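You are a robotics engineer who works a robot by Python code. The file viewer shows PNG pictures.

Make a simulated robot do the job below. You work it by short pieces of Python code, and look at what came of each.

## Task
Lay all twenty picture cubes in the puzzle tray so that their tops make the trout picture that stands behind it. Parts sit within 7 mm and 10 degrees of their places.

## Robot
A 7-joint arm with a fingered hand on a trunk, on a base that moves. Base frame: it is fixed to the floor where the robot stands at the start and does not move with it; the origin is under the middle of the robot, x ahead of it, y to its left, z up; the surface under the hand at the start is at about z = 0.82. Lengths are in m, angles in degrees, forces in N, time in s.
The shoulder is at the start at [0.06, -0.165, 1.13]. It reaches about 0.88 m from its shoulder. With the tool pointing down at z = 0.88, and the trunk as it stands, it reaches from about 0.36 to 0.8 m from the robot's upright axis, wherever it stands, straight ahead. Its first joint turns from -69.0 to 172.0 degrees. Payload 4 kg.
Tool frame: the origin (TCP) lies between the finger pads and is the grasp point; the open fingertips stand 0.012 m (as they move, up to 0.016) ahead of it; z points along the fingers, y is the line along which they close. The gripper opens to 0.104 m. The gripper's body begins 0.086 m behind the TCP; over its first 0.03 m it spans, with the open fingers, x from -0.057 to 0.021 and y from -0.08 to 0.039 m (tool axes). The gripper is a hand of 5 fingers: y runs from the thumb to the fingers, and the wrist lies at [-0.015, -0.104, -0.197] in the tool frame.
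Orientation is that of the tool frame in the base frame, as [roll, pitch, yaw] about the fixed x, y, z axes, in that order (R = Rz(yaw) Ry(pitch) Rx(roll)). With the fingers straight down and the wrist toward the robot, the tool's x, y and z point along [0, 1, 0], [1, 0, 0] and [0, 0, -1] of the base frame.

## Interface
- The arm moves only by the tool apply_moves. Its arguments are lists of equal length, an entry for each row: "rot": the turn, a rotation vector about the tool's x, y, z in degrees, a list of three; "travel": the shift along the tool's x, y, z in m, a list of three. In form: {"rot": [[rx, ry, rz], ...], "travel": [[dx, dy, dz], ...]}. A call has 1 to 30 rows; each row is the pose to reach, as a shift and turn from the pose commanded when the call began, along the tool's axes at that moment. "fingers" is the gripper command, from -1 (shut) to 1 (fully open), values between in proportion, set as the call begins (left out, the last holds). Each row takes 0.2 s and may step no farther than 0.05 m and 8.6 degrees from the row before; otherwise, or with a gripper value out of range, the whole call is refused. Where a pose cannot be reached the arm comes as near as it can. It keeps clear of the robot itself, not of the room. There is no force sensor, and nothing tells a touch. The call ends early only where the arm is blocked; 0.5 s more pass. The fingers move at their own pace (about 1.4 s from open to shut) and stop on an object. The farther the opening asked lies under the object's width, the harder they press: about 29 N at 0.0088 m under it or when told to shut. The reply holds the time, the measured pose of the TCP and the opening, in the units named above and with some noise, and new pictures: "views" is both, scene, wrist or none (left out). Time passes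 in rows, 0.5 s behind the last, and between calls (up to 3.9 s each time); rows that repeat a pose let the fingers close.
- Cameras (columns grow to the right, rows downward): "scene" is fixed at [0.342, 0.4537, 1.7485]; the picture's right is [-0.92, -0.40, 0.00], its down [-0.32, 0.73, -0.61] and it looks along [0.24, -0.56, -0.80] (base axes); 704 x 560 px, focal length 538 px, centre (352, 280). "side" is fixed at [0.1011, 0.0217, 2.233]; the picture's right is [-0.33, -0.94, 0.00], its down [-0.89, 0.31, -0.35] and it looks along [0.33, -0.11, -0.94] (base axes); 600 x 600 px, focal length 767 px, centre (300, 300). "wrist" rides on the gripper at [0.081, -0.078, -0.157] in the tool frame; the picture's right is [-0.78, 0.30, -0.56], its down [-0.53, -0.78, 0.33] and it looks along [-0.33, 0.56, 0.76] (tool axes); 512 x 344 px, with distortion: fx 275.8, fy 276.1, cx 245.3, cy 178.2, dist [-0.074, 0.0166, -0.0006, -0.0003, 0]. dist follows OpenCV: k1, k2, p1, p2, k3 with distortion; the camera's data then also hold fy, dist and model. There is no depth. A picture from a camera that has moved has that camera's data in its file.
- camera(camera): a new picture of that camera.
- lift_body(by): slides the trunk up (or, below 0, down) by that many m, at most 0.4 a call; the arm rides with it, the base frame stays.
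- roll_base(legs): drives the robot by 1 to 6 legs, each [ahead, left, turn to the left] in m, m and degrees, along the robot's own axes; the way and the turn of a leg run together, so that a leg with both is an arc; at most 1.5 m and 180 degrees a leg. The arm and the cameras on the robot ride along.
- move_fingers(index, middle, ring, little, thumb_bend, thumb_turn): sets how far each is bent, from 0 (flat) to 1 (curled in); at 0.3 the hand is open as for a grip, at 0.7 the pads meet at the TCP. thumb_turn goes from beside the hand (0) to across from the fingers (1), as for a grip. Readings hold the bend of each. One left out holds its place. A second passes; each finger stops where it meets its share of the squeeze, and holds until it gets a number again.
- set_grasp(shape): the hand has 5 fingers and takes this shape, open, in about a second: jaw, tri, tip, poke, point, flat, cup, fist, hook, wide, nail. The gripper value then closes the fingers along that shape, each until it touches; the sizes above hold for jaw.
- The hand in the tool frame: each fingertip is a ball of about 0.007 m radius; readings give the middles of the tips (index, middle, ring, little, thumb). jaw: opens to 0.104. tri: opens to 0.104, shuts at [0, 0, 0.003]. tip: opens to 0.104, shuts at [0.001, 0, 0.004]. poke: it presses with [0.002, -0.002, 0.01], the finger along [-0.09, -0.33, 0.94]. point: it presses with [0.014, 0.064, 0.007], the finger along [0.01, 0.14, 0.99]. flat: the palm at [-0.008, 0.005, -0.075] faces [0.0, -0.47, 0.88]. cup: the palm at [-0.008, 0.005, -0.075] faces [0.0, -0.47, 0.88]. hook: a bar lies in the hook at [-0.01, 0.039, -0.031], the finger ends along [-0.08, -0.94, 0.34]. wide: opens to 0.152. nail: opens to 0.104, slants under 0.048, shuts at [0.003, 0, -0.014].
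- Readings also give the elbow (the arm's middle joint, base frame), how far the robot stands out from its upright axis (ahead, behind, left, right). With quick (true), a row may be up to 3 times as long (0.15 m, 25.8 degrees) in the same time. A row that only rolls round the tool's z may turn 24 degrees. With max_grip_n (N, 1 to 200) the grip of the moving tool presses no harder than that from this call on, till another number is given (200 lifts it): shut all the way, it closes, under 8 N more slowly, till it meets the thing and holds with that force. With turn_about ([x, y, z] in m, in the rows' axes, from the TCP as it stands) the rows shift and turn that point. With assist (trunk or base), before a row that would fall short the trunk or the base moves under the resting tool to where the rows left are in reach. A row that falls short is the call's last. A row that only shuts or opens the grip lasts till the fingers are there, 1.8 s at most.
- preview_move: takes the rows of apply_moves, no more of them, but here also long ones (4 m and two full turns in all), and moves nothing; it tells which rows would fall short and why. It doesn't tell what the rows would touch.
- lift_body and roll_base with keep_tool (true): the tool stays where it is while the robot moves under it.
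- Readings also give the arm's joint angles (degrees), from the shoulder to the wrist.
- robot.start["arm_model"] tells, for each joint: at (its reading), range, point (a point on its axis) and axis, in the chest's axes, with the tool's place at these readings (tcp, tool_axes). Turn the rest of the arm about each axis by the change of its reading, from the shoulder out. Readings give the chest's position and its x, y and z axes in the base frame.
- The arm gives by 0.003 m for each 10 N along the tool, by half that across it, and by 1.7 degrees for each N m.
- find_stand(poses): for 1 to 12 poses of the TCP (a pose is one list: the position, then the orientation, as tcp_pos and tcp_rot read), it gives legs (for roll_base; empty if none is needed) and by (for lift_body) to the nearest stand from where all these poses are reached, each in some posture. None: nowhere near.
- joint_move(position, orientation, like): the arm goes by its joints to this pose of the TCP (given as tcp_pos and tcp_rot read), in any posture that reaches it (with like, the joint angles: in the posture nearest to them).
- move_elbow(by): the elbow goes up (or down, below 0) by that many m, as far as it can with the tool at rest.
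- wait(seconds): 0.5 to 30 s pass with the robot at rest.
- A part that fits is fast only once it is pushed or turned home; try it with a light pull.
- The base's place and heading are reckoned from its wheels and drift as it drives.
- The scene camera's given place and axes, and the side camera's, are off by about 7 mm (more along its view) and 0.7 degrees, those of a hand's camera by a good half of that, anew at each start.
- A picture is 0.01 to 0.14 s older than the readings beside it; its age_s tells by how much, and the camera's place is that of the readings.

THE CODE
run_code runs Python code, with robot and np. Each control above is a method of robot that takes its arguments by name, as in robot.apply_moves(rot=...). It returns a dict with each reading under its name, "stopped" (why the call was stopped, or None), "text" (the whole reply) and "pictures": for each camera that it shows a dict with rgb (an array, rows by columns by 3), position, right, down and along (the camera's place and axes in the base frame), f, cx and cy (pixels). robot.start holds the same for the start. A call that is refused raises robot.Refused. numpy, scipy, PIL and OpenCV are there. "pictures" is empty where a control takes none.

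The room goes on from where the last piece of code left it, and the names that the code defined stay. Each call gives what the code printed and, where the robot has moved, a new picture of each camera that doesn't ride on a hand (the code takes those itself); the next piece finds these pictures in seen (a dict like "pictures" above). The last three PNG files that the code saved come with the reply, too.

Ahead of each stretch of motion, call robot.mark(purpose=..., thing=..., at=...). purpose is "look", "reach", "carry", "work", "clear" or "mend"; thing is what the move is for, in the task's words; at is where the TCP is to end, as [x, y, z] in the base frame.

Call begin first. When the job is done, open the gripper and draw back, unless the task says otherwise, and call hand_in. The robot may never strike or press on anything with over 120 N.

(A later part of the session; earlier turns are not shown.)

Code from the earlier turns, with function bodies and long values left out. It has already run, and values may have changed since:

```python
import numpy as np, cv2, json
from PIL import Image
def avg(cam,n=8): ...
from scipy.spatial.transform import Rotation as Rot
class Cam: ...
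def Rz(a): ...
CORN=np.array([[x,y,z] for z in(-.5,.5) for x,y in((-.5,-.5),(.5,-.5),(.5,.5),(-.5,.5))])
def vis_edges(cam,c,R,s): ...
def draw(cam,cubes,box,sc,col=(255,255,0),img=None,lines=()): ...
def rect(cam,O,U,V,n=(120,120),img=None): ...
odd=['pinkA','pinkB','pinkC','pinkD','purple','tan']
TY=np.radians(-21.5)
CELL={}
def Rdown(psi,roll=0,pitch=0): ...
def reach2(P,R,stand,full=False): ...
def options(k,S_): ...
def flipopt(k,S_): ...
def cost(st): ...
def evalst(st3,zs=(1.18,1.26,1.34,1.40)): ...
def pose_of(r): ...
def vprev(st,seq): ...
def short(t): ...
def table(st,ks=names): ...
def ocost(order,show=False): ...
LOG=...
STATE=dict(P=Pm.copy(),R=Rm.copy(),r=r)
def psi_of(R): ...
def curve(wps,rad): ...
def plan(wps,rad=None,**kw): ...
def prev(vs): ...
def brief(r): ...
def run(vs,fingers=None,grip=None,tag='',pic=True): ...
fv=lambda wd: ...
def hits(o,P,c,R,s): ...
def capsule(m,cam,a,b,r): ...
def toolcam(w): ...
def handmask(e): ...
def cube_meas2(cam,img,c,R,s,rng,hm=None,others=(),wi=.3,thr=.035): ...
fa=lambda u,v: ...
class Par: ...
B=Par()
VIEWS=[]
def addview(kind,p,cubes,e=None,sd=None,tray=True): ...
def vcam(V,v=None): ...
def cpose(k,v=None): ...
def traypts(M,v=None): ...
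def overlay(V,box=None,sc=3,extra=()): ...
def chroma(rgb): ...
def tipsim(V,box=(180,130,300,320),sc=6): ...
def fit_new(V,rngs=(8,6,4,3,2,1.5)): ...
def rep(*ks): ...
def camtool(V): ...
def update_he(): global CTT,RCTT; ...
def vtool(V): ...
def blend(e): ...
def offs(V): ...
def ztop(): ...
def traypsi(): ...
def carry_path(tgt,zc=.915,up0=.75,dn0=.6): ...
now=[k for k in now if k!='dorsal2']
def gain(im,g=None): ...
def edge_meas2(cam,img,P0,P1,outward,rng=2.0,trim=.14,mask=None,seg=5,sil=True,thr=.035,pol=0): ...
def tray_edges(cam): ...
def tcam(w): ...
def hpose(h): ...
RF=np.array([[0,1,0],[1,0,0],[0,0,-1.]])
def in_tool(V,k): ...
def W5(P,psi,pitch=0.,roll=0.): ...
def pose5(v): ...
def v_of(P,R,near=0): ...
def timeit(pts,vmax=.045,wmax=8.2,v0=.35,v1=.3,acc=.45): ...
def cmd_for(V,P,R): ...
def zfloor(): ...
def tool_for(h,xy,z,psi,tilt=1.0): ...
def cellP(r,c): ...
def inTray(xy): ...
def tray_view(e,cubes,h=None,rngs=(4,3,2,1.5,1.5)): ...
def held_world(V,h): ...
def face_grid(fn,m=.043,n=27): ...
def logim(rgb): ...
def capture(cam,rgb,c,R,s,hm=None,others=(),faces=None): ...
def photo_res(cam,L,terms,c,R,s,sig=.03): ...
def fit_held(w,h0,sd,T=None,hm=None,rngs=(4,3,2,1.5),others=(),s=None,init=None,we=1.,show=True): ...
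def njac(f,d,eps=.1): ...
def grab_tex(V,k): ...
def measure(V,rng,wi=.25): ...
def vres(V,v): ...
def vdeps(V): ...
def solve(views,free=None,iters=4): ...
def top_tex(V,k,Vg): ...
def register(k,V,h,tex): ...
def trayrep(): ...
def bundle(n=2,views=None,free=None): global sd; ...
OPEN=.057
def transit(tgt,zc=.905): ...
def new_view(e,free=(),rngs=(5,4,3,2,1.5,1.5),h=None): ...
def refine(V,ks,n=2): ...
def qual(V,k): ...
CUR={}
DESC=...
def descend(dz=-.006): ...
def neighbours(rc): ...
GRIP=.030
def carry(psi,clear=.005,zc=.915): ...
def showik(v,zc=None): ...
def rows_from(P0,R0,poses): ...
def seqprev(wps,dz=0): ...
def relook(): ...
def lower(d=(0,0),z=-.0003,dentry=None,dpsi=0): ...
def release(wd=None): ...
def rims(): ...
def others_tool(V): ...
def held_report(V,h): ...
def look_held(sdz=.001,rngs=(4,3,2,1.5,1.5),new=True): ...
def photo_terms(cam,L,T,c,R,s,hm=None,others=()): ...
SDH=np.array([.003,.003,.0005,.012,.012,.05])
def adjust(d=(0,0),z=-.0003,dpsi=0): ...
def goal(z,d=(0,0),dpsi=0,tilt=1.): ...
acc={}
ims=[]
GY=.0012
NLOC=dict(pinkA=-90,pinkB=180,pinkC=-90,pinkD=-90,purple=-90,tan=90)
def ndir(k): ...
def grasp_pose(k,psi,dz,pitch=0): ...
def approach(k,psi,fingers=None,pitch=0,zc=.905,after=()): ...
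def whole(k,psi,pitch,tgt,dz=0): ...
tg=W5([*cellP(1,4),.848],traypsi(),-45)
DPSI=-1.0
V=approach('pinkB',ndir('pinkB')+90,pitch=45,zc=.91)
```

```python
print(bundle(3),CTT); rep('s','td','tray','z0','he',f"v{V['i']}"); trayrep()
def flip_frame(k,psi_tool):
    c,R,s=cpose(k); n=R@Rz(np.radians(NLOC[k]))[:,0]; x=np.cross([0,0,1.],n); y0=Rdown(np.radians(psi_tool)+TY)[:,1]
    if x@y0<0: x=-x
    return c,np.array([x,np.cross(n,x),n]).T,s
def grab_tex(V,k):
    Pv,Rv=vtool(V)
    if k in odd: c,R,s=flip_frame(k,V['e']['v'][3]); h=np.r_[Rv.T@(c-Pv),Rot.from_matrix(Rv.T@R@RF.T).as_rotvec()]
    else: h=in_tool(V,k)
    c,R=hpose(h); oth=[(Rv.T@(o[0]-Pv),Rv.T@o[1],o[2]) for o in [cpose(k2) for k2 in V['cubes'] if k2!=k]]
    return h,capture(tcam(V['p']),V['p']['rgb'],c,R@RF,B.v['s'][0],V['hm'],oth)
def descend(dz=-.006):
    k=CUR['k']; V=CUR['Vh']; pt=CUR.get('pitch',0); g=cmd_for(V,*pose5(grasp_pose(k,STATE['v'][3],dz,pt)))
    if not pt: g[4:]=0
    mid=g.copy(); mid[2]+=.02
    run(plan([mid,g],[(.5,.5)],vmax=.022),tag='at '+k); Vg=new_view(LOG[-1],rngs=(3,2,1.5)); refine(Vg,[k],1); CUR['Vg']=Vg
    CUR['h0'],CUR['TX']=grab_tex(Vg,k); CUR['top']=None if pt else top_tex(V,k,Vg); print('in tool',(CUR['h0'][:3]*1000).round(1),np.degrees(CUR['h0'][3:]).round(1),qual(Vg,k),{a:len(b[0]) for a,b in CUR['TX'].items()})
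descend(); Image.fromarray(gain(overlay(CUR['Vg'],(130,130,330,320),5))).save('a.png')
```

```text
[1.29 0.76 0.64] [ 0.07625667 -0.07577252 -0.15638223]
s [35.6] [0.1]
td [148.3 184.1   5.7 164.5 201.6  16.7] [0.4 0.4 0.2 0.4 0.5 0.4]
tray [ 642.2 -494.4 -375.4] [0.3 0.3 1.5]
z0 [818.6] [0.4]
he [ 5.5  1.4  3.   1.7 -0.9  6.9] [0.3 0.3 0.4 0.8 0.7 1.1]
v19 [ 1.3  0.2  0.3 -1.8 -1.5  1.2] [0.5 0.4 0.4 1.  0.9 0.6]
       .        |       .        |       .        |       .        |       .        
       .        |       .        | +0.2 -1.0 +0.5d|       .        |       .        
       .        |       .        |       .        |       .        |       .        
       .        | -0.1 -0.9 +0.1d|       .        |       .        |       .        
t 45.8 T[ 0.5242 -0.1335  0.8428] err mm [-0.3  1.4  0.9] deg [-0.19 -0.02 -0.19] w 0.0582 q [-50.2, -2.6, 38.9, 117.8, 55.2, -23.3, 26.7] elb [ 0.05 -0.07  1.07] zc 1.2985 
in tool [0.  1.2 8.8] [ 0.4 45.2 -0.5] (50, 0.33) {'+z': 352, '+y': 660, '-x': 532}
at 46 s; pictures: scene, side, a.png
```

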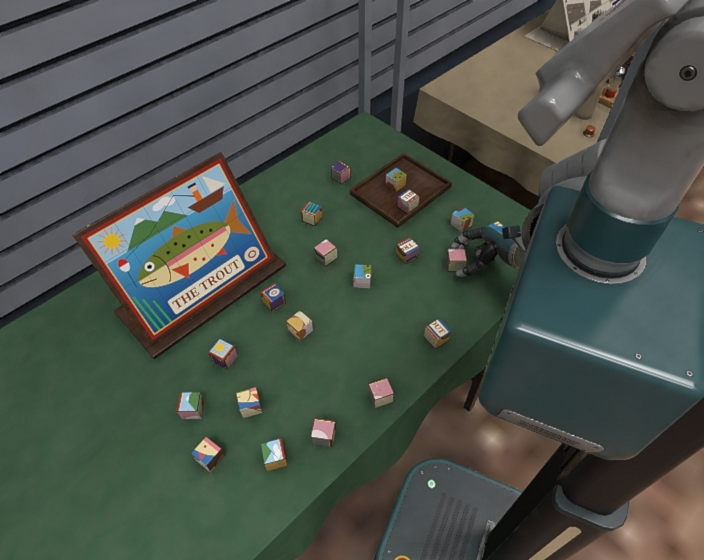

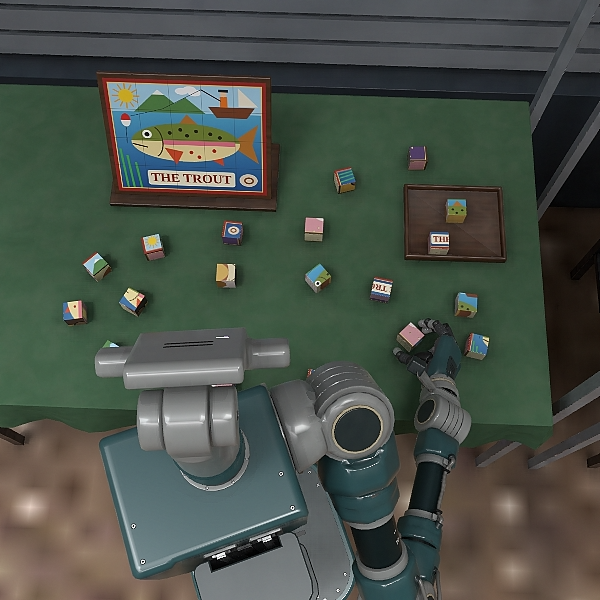

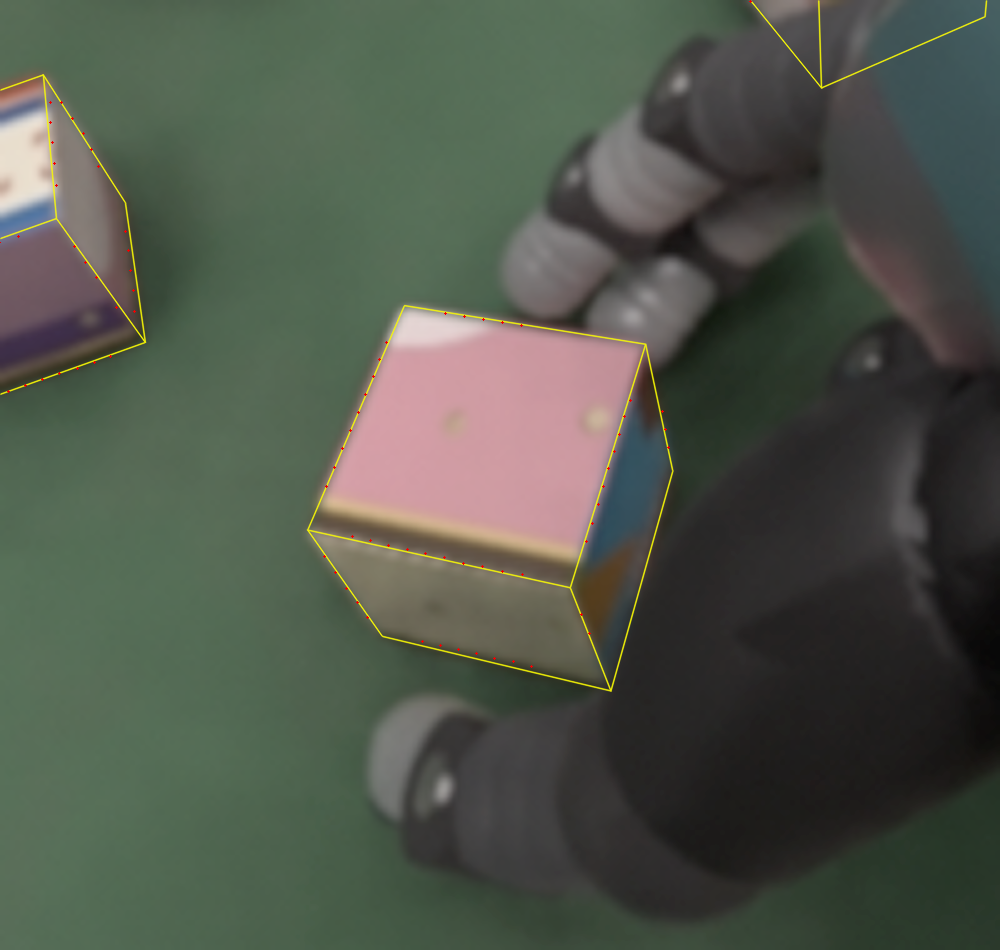

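```python
def carry(psi,clear=.005,zc=.915,xy=None,lvl=None):
    k=CUR['k']; nm=k.rstrip('0123456789'); rc=CELL[nm]; CUR['psi']=psi; h=CUR['h0'].copy(); h[1]=.0014
    if not CUR.get('pitch'): h[3:]=[0,0,np.radians(-1)]
    if lvl is None: lvl=B.v['s'][0] if neighbours(rc) else .011
    CUR['lvl']=lvl
    P,R=tool_for(h,cellP(*rc) if xy is None else xy,zfloor()+lvl+clear,psi+traypsi()); tgt=v_of(P,R,psi)
    robot.mark(purpose='carry',thing='picture cube '+DESC[nm],at=[round(float(P[0]),4),round(float(P[1]),4),round(float(P[2]-lvl-clear),4)])
    vs=carry_path(tgt,zc); low=tgt.copy(); low[2]-=lvl+clear; pv=prev(vs+[low]); print(len(vs),'rows',pv[:200])
    if not pv.startswith('every'): raise RuntimeError('preview')
    r=run([STATE['v'].copy()]+vs,fingers=fv(GRIP),tag='tray hover '+k); now.remove(k)
    CUR['h']=h; CUR['hp']=h.copy(); return look_held(.0007)
def look_held(sdz=.001,rngs=(4,3,2,1.5,1.5),new=True):
    e=LOG[-1]; sd_=SDH.copy(); sd_[2]=sdz; V=new_view(e,h=CUR['h'],rngs=rngs) if new else CUR['V']; Pv,Rv=vtool(V)
    h,im=fit_held(e['w'],CUR['hp'],sd_,CUR['TX'],others=others_tool(V),we=.6,init=CUR['h']); CUR['h']=h; CUR['V']=V; c,R=hpose(h); V['extra']=[(Pv+Rv@c,Rv@R,.036)]
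    ft=np.array(e['r']['fingertips'])[[0,1,4]]*1000; print('  tips',ft.round(1).tolist()); held_report(V,h)
    Image.fromarray(gain(overlay(V,(60,110,340,344),3,extra=[(Pv+Rv@c,Rv@R,B.v['s'][0])]))).save('a.png'); return V
V=carry(0); Pv,Rv=vtool(V); c,R=hpose(CUR['h']); Image.fromarray(gain(overlay(V,sc=3,extra=[(Pv+Rv@c,Rv@R,B.v['s'][0])]))).save('a.png')
```

```text
15 rows every row is in reach
t 50.1 T[ 0.7965 -0.2903  0.864 ] err mm [ 0.8  1.6 -0.4] deg [ 0.04 -0.01  0.22] w 0.0312 q [-4.8, 54.6, -5.6, 82.6, -3.4, -59.3, 27.5] elb [ 0.39 -0.24  1.1 ] zc 1.3004 
held mm [ 0.18 -2.14  9.79] deg [ 4.61 45.76  6.52] bottom [12.95 -2.65 22.15] sd [0.27 0.24 0.47] [0.36 0.35 0.35] n 36 res 0.55 0.32
  tips [[8.7, 22.8, 4.5], [-8.8, 22.9, 4.0], [-0.3, -24.9, 2.8]]
  -> bottom off cell [-3.03  1.99] height 14.5 yaw -8.24 lean [ 1.3 -0.9] view [ 0.6 -1.   0.3 -4.5 -4.  -0.2]
at 50 s; pictures: scene, side, a.png
```

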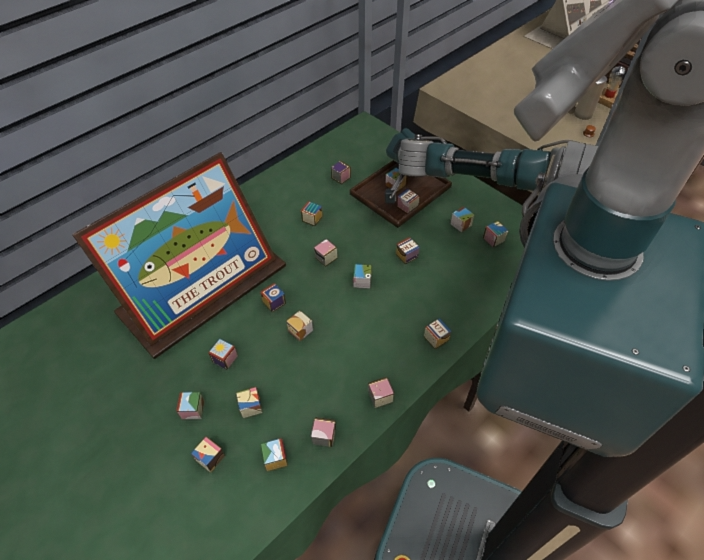

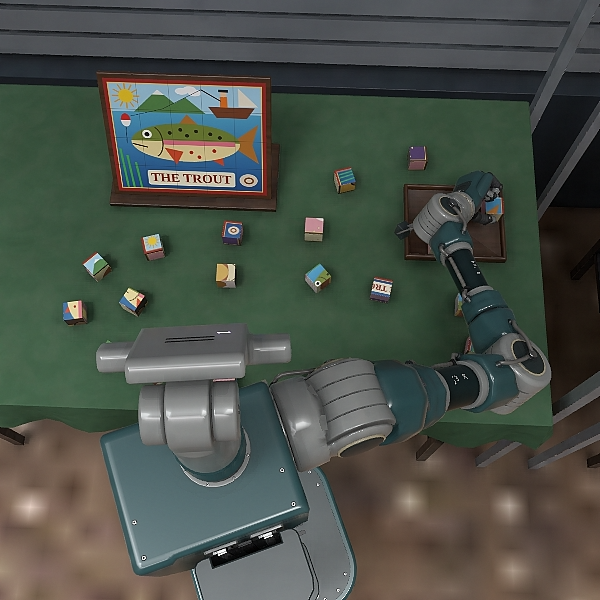

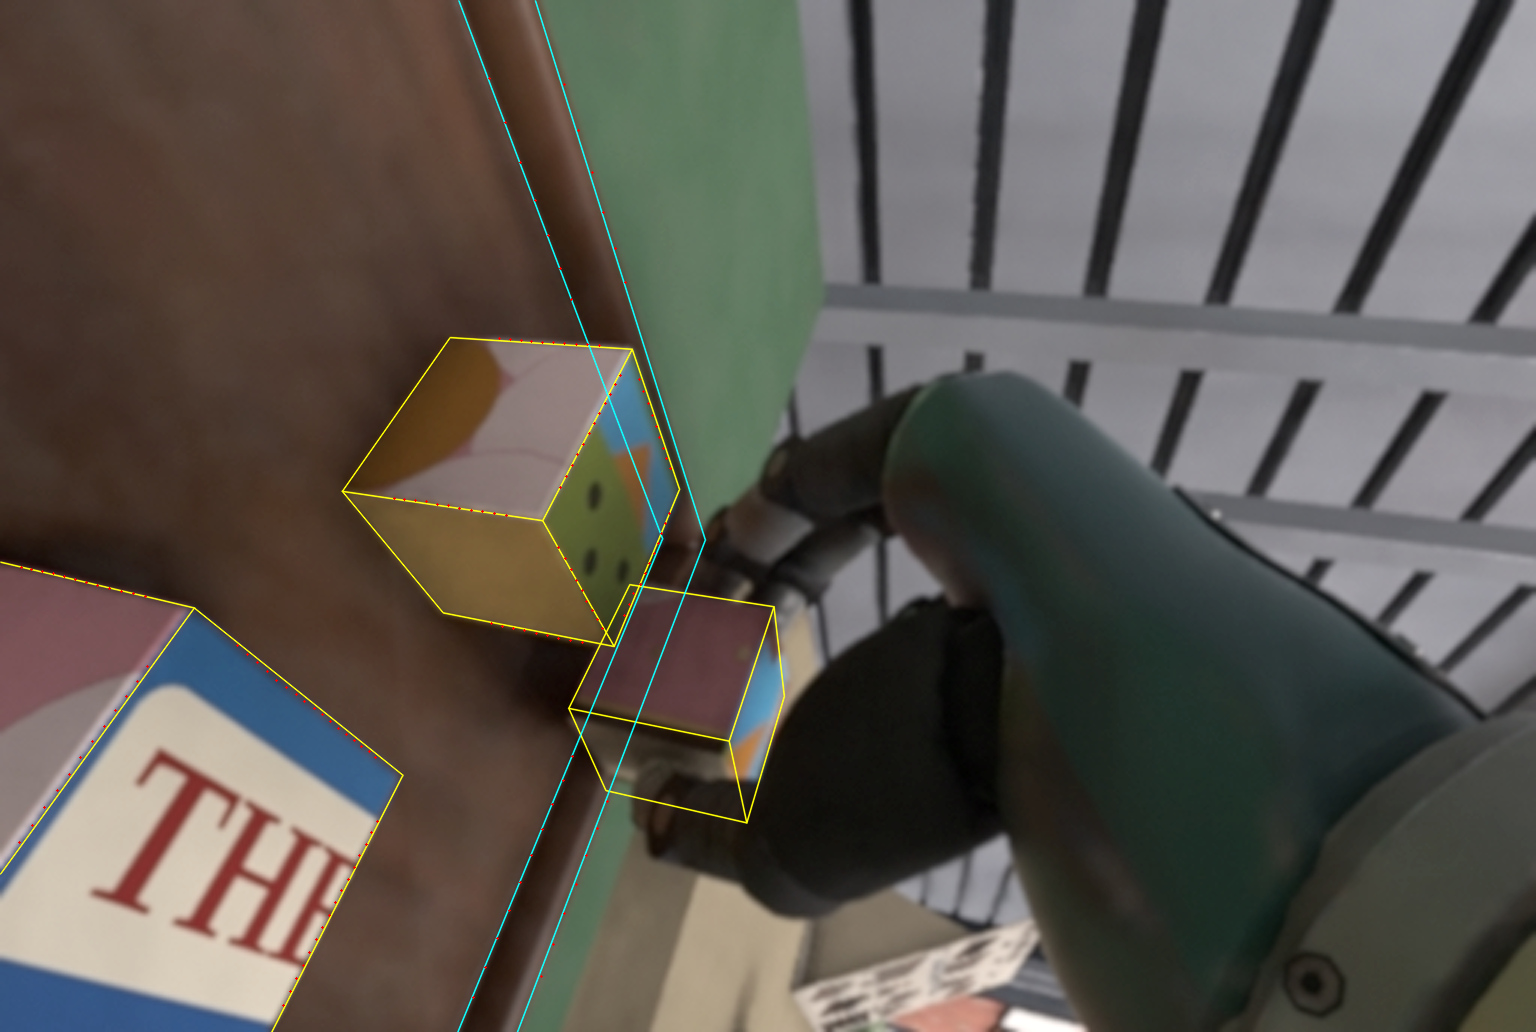

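```python
wv,_=avg('wrist',10); LOG[-1]['w']['rgb']=wv['rgb']
br=np.clip(255*(wv['rgb']/110.)**.7,0,255).astype(np.uint8); cam=tcam(wv); box=(175,175,285,285)
def cb(h): c,R=hpose(h); return (c,R@RF,B.v['s'][0])
Image.fromarray(np.hstack([draw(cam,[],box,5,img=br),draw(cam,[cb(CUR['h'])],box,5,img=br),draw(cam,[cb(CUR['h0']+[0,-.002,0,0,0,0])],box,5,img=br)])).save('a.png')
sv_,_=avg('side',6); cs_=Cam(sv_,B.v['side']); 
def cbw(h): c,R=hpose(h); return (Pv+Rv@c,Rv@R@RF,B.v['s'][0])
box=(470,180,520,235)
Image.fromarray(np.hstack([draw(cs_,[],box,10),draw(cs_,[cbw(CUR['h'])],box,10),draw(cs_,[cbw(CUR['h0']+[0,-.002,0,0,0,0])],box,10)])).save('b.png')
```

```text
at 50 s; pictures: a.png, b.png
```

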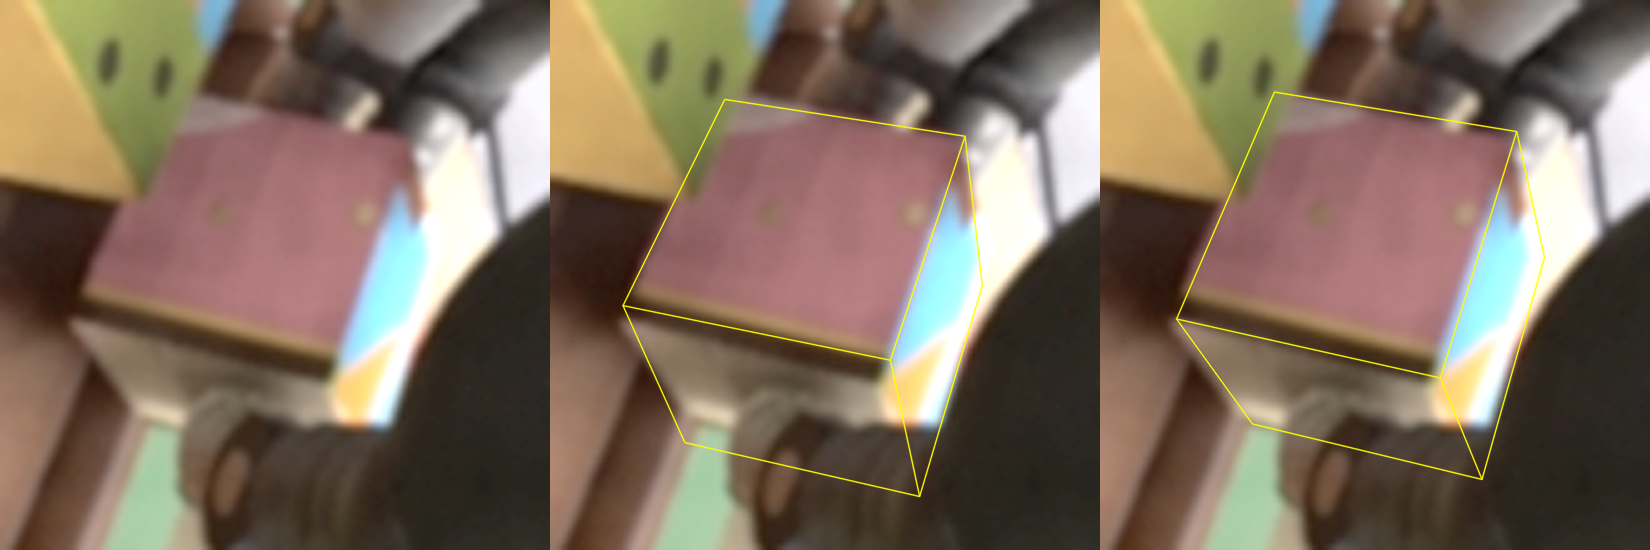

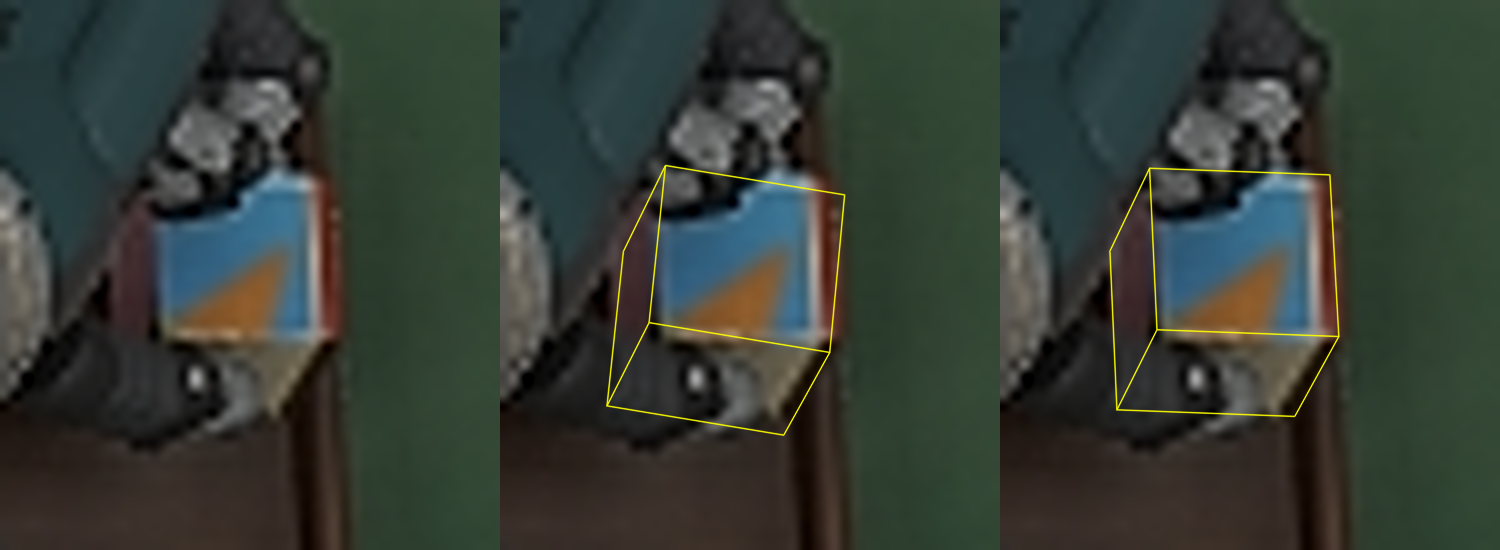

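```python
def tip_init(e,hp):
    ft=np.array(e['r']['fingertips']); h=hp.copy(); h[1]=((ft[0,1]+ft[1,1])/2+ft[4,1])/2; return h
CUR['hp']=tip_init(LOG[-1],CUR['h0']); CUR['h']=CUR['hp'].copy()
V=CUR['V']; V['extra']=[cbw(CUR['h'])]
print(bundle(2)); rep('td',f"v{V['i']}"); trayrep(); CUR['h0'],CUR['TX']=grab_tex(CUR['Vg'],'pinkB')
h,im=fit_held(dict(wv,rgb=np.clip(wv['rgb']*1.8,0,255).astype(np.uint8)),CUR['hp'],SDH*[.5,.5,1.5,1,1,.5],CUR['TX'],others=others_tool(V),rngs=(2,1.5,1.5),we=.6); held_report(V,h); CUR['h']=h
Pv,Rv=vtool(V); cs_=Cam(sv_,B.v['side'])
Image.fromarray(np.hstack([draw(tcam(wv),[cb(h)],(175,175,285,285),5,img=br),draw(cs_,[cbw(h)],(470,180,520,235),10)])).save('a.png')
```

```text
[1.34 0.76 0.68]
td [148.7 184.3   5.8 163.9 200.5  17.3] [0.3 0.4 0.1 0.3 0.4 0.2]
v21 [ 0.8 -0.1  0.1 -2.8 -3.   0.4] [0.3 0.3 0.3 0.8 0.7 0.7]
       .        |       .        |       .        |       .        |       .        
       .        |       .        | +0.4 -1.0 +0.2d|       .        |       .        
       .        |       .        |       .        |       .        |       .        
       .        | +0.1 -1.1 -0.0d|       .        |       .        |       .        
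held mm [ 0.57 -1.26  9.  ] deg [-7.70e-01  4.61e+01  4.00e-02] bottom [13.35 -1.04 21.3 ] sd [0.21 0.18 0.35] [0.21 0.33 0.23] n 42 res 0.11 0.26
  -> bottom off cell [-1.31  2.29] height 14.4 yaw -0.44 lean [-1.2 -1. ] view [ 0.8 -0.1  0.1 -2.8 -3.   0.4]
at 50 s; pictures: a.png
```

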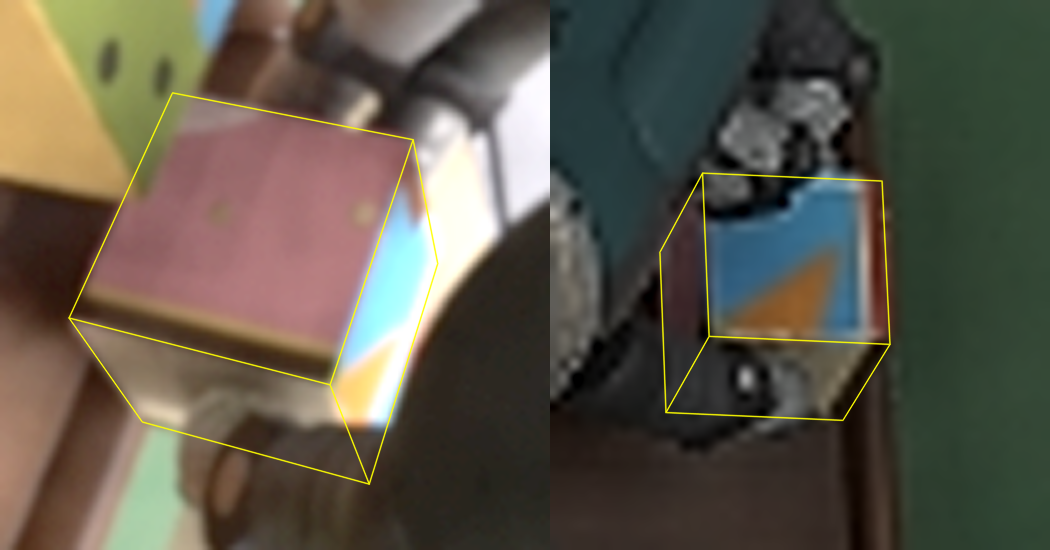

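```python
def brighten(w):
    g=np.clip(110/np.percentile(w['rgb'][195:260,195:260].max(-1),60),1,2.2); return dict(w,rgb=np.clip(w['rgb']*g,0,255).astype(np.uint8))
def look_held(sdz=.001,rngs=(4,3,2,1.5,1.5),new=True,held=True):
    e=LOG[-1]; sd_=SDH*[.5,.5,1,1,1,.6]; sd_[2]=sdz
    if held:
        y0=CUR['h'][1]; CUR['hp']=tip_init(e,CUR['hp'])
        if CUR.get('V') is None: CUR['h'][1]=CUR['hp'][1]
    V=new_view(e,h=CUR['h'],rngs=rngs) if new else CUR['V']; Pv,Rv=vtool(V)
    h,im=fit_held(brighten(e['w']),CUR['hp'],sd_,CUR['TX'],others=others_tool(V),we=.6,init=CUR['h'],rngs=(2.5,2,1.5,1.5)); CUR['h']=h; CUR['V']=V; c,R=hpose(h); V['extra']=[(Pv+Rv@c,Rv@R,.036)]
    ft=np.array(e['r']['fingertips'])[[0,1,4]]*1000; print('  tips',ft.round(1).tolist()); held_report(V,h)
    cam=vcam(V); im=overlay(V,(90,120,340,330),4,extra=[(Pv+Rv@c,Rv@R@RF,B.v['s'][0])]); Image.fromarray(gain(im,190/np.percentile(e['w']['rgb'][150:300,130:270],98))).save('a.png'); return V
def release(wd=None):
    k=CUR['k']; v=STATE['v'].copy(); robot.mark(purpose='clear',thing='picture cube '+DESC[k.rstrip('0123456789')],at=[float(v[0]),float(v[1]),0.905])
    run([v],fingers=fv(wd or OPEN),tag='open '+k); V=look_held(sdz=.002,rngs=(3,2,1.5),held=False)
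    register(k,V,CUR['h'],CUR['top'] or {'+y':CUR['TX']['+y']}); measure(V,2); solve([V],free=['c:'+k+'@']); measure(V,1.5); solve([V],free=['c:'+k+'@']); trayrep(); return V
V=lower(d=(0,-.5),dentry=(0,.6))
sv_,_=avg('side',6); cs_=Cam(sv_,B.v['side']); Pv,Rv=vtool(V); Image.fromarray(np.hstack([draw(cs_,[],(470,180,520,235),10),draw(cs_,[cbw(CUR['h'])],(470,180,520,235),10)])).save('b.png')
```

```text
t 52.3 T[ 0.7967 -0.294   0.8516] err mm [-0.8  0.2  2. ] deg [-0.01 -0.11 -0.04] w 0.0311 q [-3.2, 53.4, -7.2, 79.9, -4.6, -58.1, 26.5] elb [ 0.39 -0.23  1.1 ] zc 1.3004 
held mm [-0.74 -0.21 11.35] deg [-0.7  45.31  0.24] bottom [1.187e+01 1.000e-02 2.383e+01] sd [0.32 0.26 0.55] [0.24 0.36 0.26] n 36 res 0.29 0.53
  tips [[8.7, 22.8, 4.5], [-8.3, 21.9, 3.6], [-0.3, -24.9, 2.8]]
  -> bottom off cell [-0.21 -2.89] height 1.5 yaw 0.19 lean [0.3 0.9] view [ 0.8 -0.8 -1.1 -0.4 -4.5 -3.8]
at 52 s; pictures: scene, side, a.png, b.png
```

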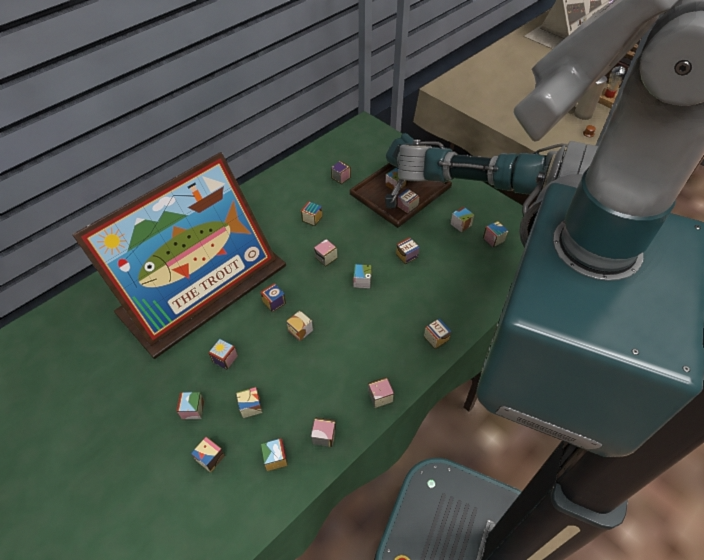

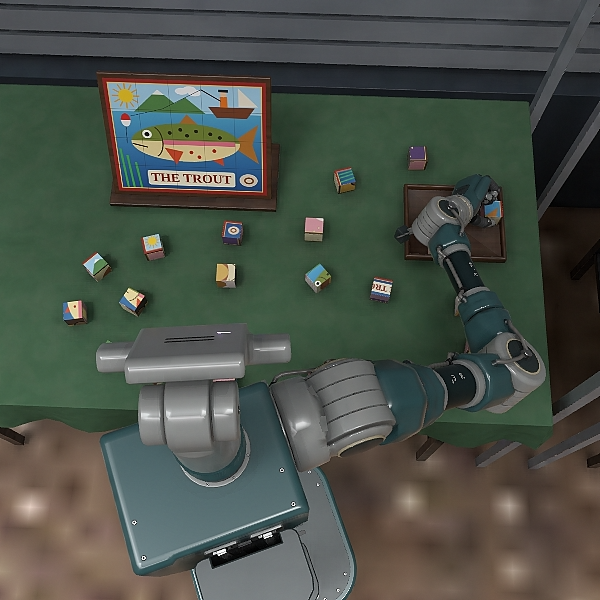

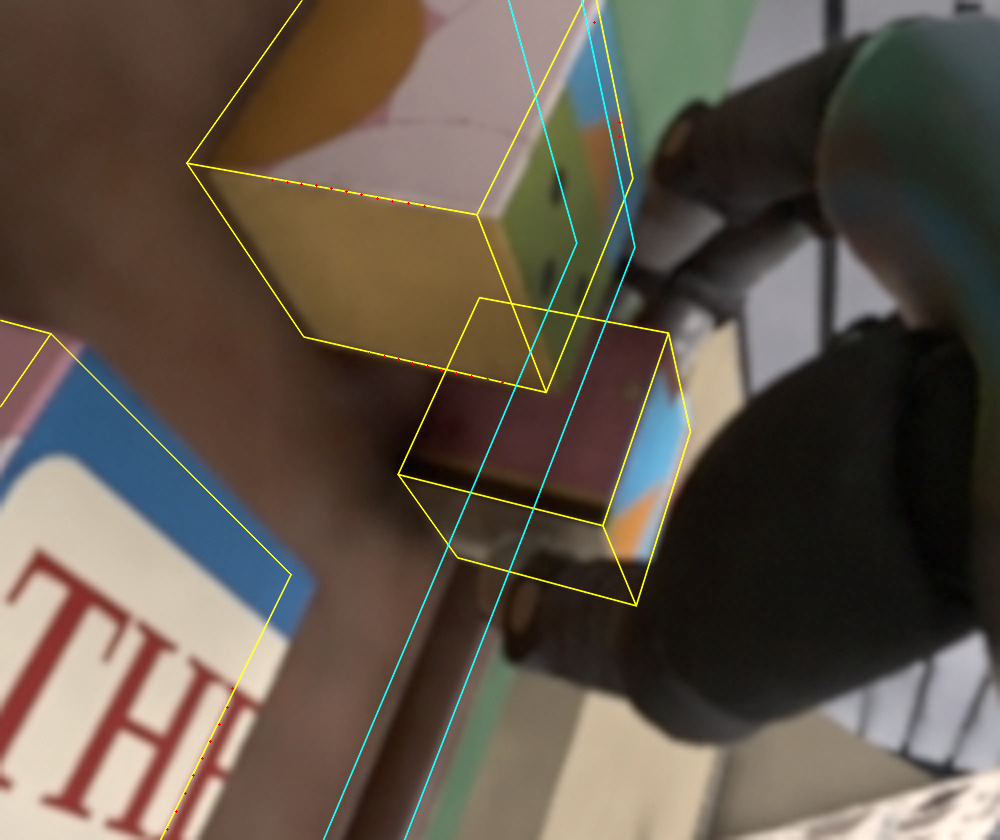

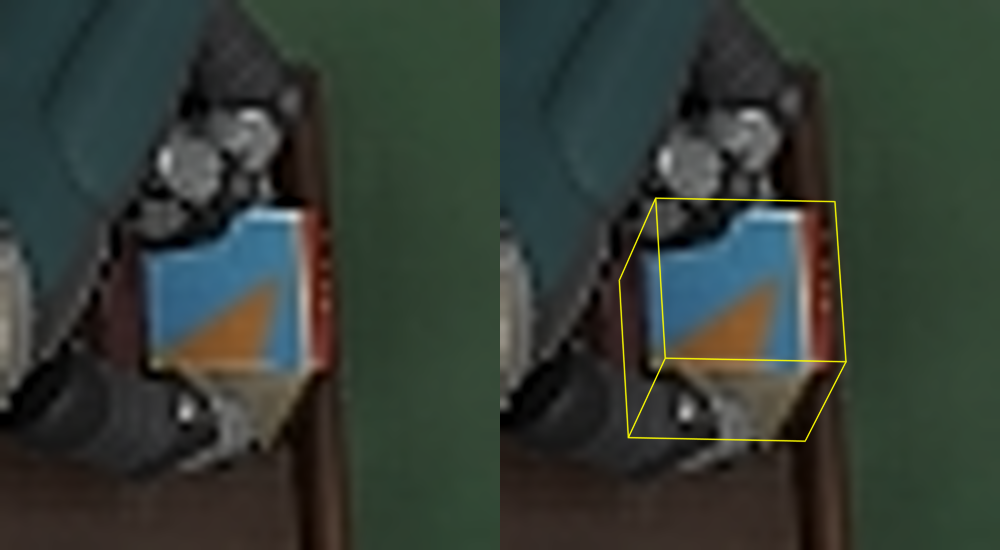

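```python
B.v[f"v{V['i']}"][:]=B.v['v21']
def fitview(V,rngs):
    for g in rngs: measure(V,g); solve([V],free=[f"v{V['i']}"],iters=2)
best=None
for dz in(0,-.001,-.002,-.003):
    B.v[f"v{V['i']}"][:]=B.v['v21']; B.v[f"v{V['i']}"][:3]+=Cam(V['p']).R.T@np.array([0,0,dz]); fitview(V,(6,4,3,2,1.5))
    r_=np.concatenate([vres(dict(V,ph=[]),B.v)]); sc=(np.abs(r_)<1.5).sum(); print(dz,sc,len(r_),(B.v[f"v{V['i']}"]*1000).round(1))
    if best is None or sc>best[0]: best=(sc,B.v[f"v{V['i']}"].copy())
B.v[f"v{V['i']}"][:]=best[1]; measure(V,1.5)
CUR['h']=h.copy(); CUR['hp']=h.copy(); look_held(.0004,new=False)
Pv,Rv=vtool(V); Image.fromarray(np.hstack([draw(cs_,[cbw(h)],(470,180,520,235),10),draw(cs_,[cbw(CUR['h'])],(470,180,520,235),10)])).save('b.png'); held_report(V,h)
```

```text
0 52 57 [ 1.8  0.2 -0.9  4.6 -8.3  3.9]
-0.001 81 105 [  0.2   0.    1.4   7.7 -15.9  -4.6]
-0.002 135 149 [-2.5 -0.4  0.8  4.2  1.9  2.6]
-0.003 123 149 [-2.9 -0.7  0.6  2.1  5.8 -1.3]
held mm [ 0.1  -0.74 10.02] deg [-0.79 45.66  0.06] bottom [12.8  -0.51 22.42] sd [0.29 0.22 0.48] [0.23 0.37 0.26] n 34 res 0.2 0.54
  tips [[8.7, 22.8, 4.5], [-8.3, 21.9, 3.6], [-0.3, -24.9, 2.8]]
  -> bottom off cell [ 0.39 -2.27] height -1.0 yaw 0.58 lean [-0.2  0.5] view [-2.5 -0.4  0.8  4.2  1.9  2.6]
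  -> bottom off cell [-0.15 -1.08] height -0.7 yaw 0.59 lean [-0.2  0.1] view [-2.5 -0.4  0.8  4.2  1.9  2.6]
at 52 s; pictures: a.png, b.png
```

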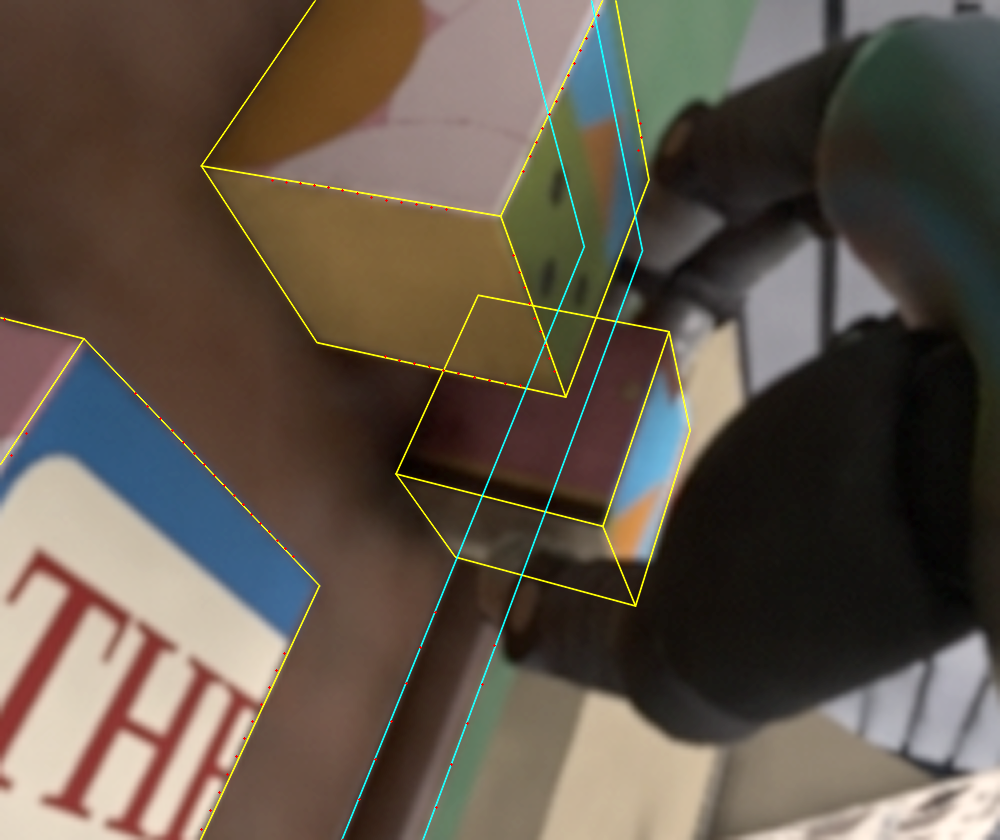

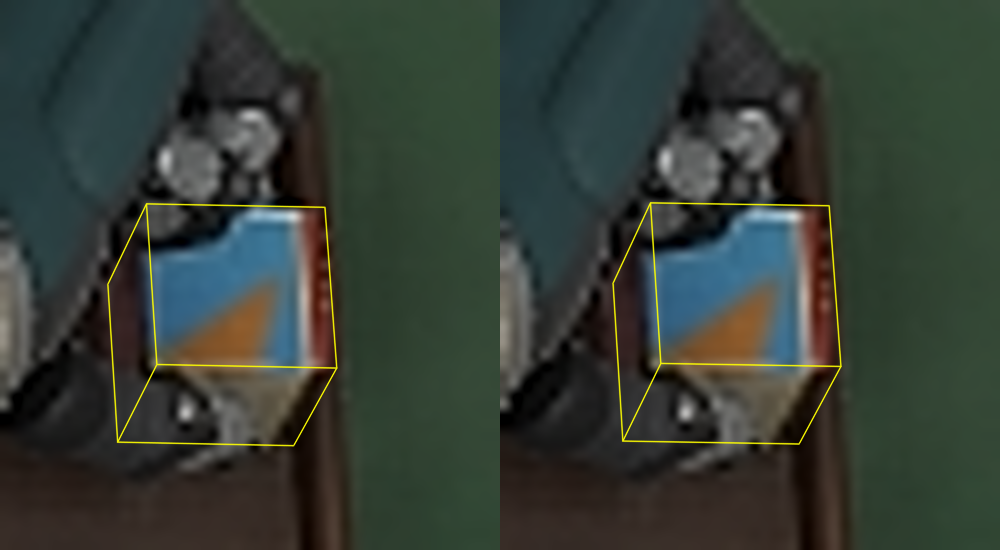

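```python
CUR['h']=h.copy(); CUR['hp']=h.copy(); prevcorr=B.v[f"v{V['i']}"].copy()
def new_view(e,free=(),rngs=(5,4,3,2,1.5,1.5),h=None):
    last=VIEWS[-1]; V=addview('wrist',blend(e),now,e,sd=[.0009]*3+[.0017]*3); e['V']=V; key=f"v{V['i']}"; inits=[np.zeros(6)]
    if last['kind']=='wrist' and 'v' in last['e'] and np.linalg.norm(last['e']['v'][:3]-e['v'][:3])<.06 and np.abs(last['e']['v'][3:]-e['v'][3:]).max()<10:
        cam=vcam(last); P0,R0=pose5(last['e']['v']); P1,R1=pose5(e['v']); dR=R1@R0.T; c=P1+dR@(cam.c-P0); R=dR@cam.R; n=Cam(V['p'])
        inits=[np.r_[n.R.T@(c-n.c),Rot.from_matrix(n.R.T@R).as_rotvec()]-B.v['he']]+inits
    best=None
    for x in inits:
        B.v[key][:]=x
        if h is not None:
            Pv,Rv=vtool(V); c,R=hpose(h); V['extra']=[(Pv+Rv@c,Rv@R,.036)]
        fitview(V,rngs); r_=vres(dict(V,ph=[]),B.v); sc=(1/(1+r_**2)).sum()
        if best is None or sc>best[0]+1: best=(sc,B.v[key].copy())
    B.v[key][:]=best[1]; measure(V,1.5); return V
V=release(.050)
```

```text
t 53.9 T[ 0.7966 -0.2941  0.8515] err mm [-0.8  0.1  1.9] deg [ 0.07 -0.11  0.03] w 0.0495 q [-3.2, 53.4, -7.3, 79.9, -4.6, -58.1, 26.4] elb [ 0.39 -0.23  1.1 ] zc 1.3004 
held mm [ 0.69 -0.62 10.86] deg [-1.02 45.91  0.08] bottom [13.43 -0.33 23.21] sd [0.26 0.21 0.46] [0.21 0.31 0.24] n 39 res 0.17 0.4
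  tips [[8.9, 32.0, 3.8], [-8.4, 32.5, 4.0], [-0.2, -33.5, 2.5]]
  -> bottom off cell [-0.37 -2.44] height -1.2 yaw 0.4 lean [-0.3  0.5] view [-2.1 -0.6  0.1 -0.3  2.9  0.2]
       .        |       .        |       .        |       .        |       .        
       .        |       .        | +0.4 -1.0 +0.2d|       .        | -2.0 +3.6 +2.0d
       .        |       .        |       .        |       .        |       .        
       .        | +0.1 -1.1 -0.0d|       .        |       .        |       .
at 54 s; pictures: scene, side, a.png
```

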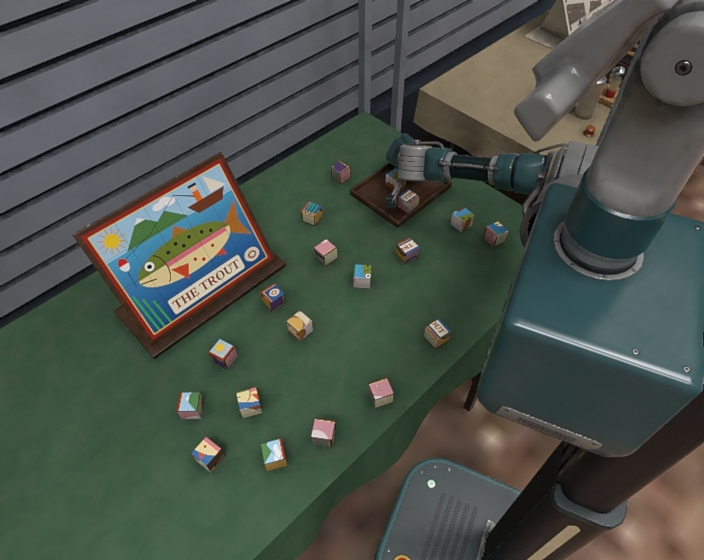

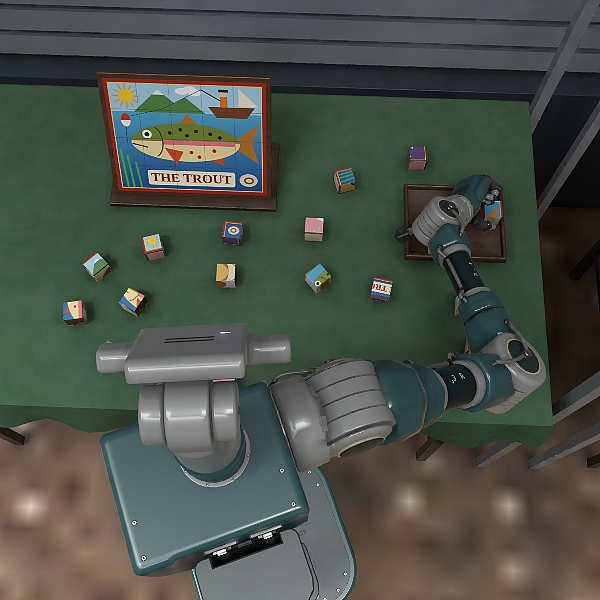

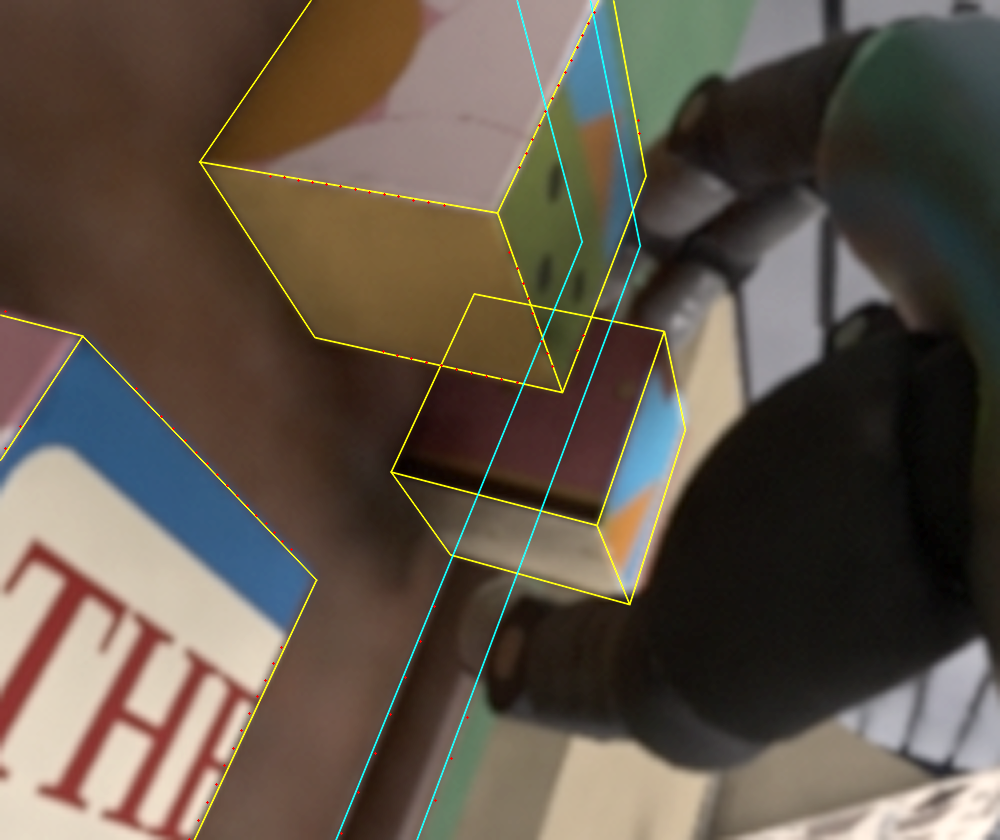

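```python
def upT(k): return (np.degrees(B.v['c:'+k][2]-TY)+180)%360-180
print({k:round(float(upT(k))) for k in now if k not in odd and not k.endswith('@')})
def opts(k,dzs=(0,),pls=(0,90,-90,180)):
    for pl in pls:
        pk=(upT(k)+pl+150)%360-150
        if abs(pk-pl)>275: continue
        print(k,round(pk),pl,[whole(k,pk,0,W5([*cellP(*CELL[k]),.854],pl),dz) for dz in dzs])
for k in('OUT','cloud','TR','ring','reed'): opts(k,(0,.04,-.05))
```

```text
{'mount': 46, 'sun': 107, 'ring': 178, 'reed': -73, 'eye': 41, 'TR': 170, 'back': -5, 'mouth': -12, 'OUT': -100, 'cloud': -120, 'belly': -82, 'gill': -27}
OUT -100 0 ['4,5,6,7:body', '4,5,6,7:body', '4,5,6,7:j6, 7']
OUT -10 90 ['3,4,5,6:j4', '3,5,6:j4', '3,4,5,6,7:j4']
OUT 170 -90 ['ok', 'ok', 'ok']
OUT 80 180 ['ok', '8,9:j7', '3,4,5,8,9:j4']
cloud -120 0 ['4,5,6,7,8,9:j6, 7', '4,5,6,7,8,9:j6, 7', '5,6,7,8,9:j3, 7']
cloud -30 90 ['9,10:the arm is stretched', '9,10:the arm is stretched', '9,10:the arm is stretched']
cloud 150 -90 ['ok', 'ok', 'ok']
cloud 60 180 ['9,10:j7', '9,10:j7', '9,10:j6, 7']
TR 170 0 ['ok', 'ok', 'ok']
TR -100 90 ['ok', 'ok', 'ok']
TR 80 -90 ['ok', 'ok', 'ok']
TR -10 180 ['ok', 'ok', 'ok']
ring 178 0 ['ok', 'ok', 'ok']
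ring -92 90 ['ok', '12:j4', 'ok']
ring 88 -90 ['ok', 'ok', 'ok']
ring -2 180 ['10,11:j7', '10,11:j7', '10,11:j6, 7']
reed -73 0 ['ok', 'ok', 'ok']
reed 17 90 ['ok', 'ok', 'ok']
reed 107 180 ['5:j4', '4,5,6,7:the arm is stretched', 'ok']
at 54 s; pictures: scene, side
```

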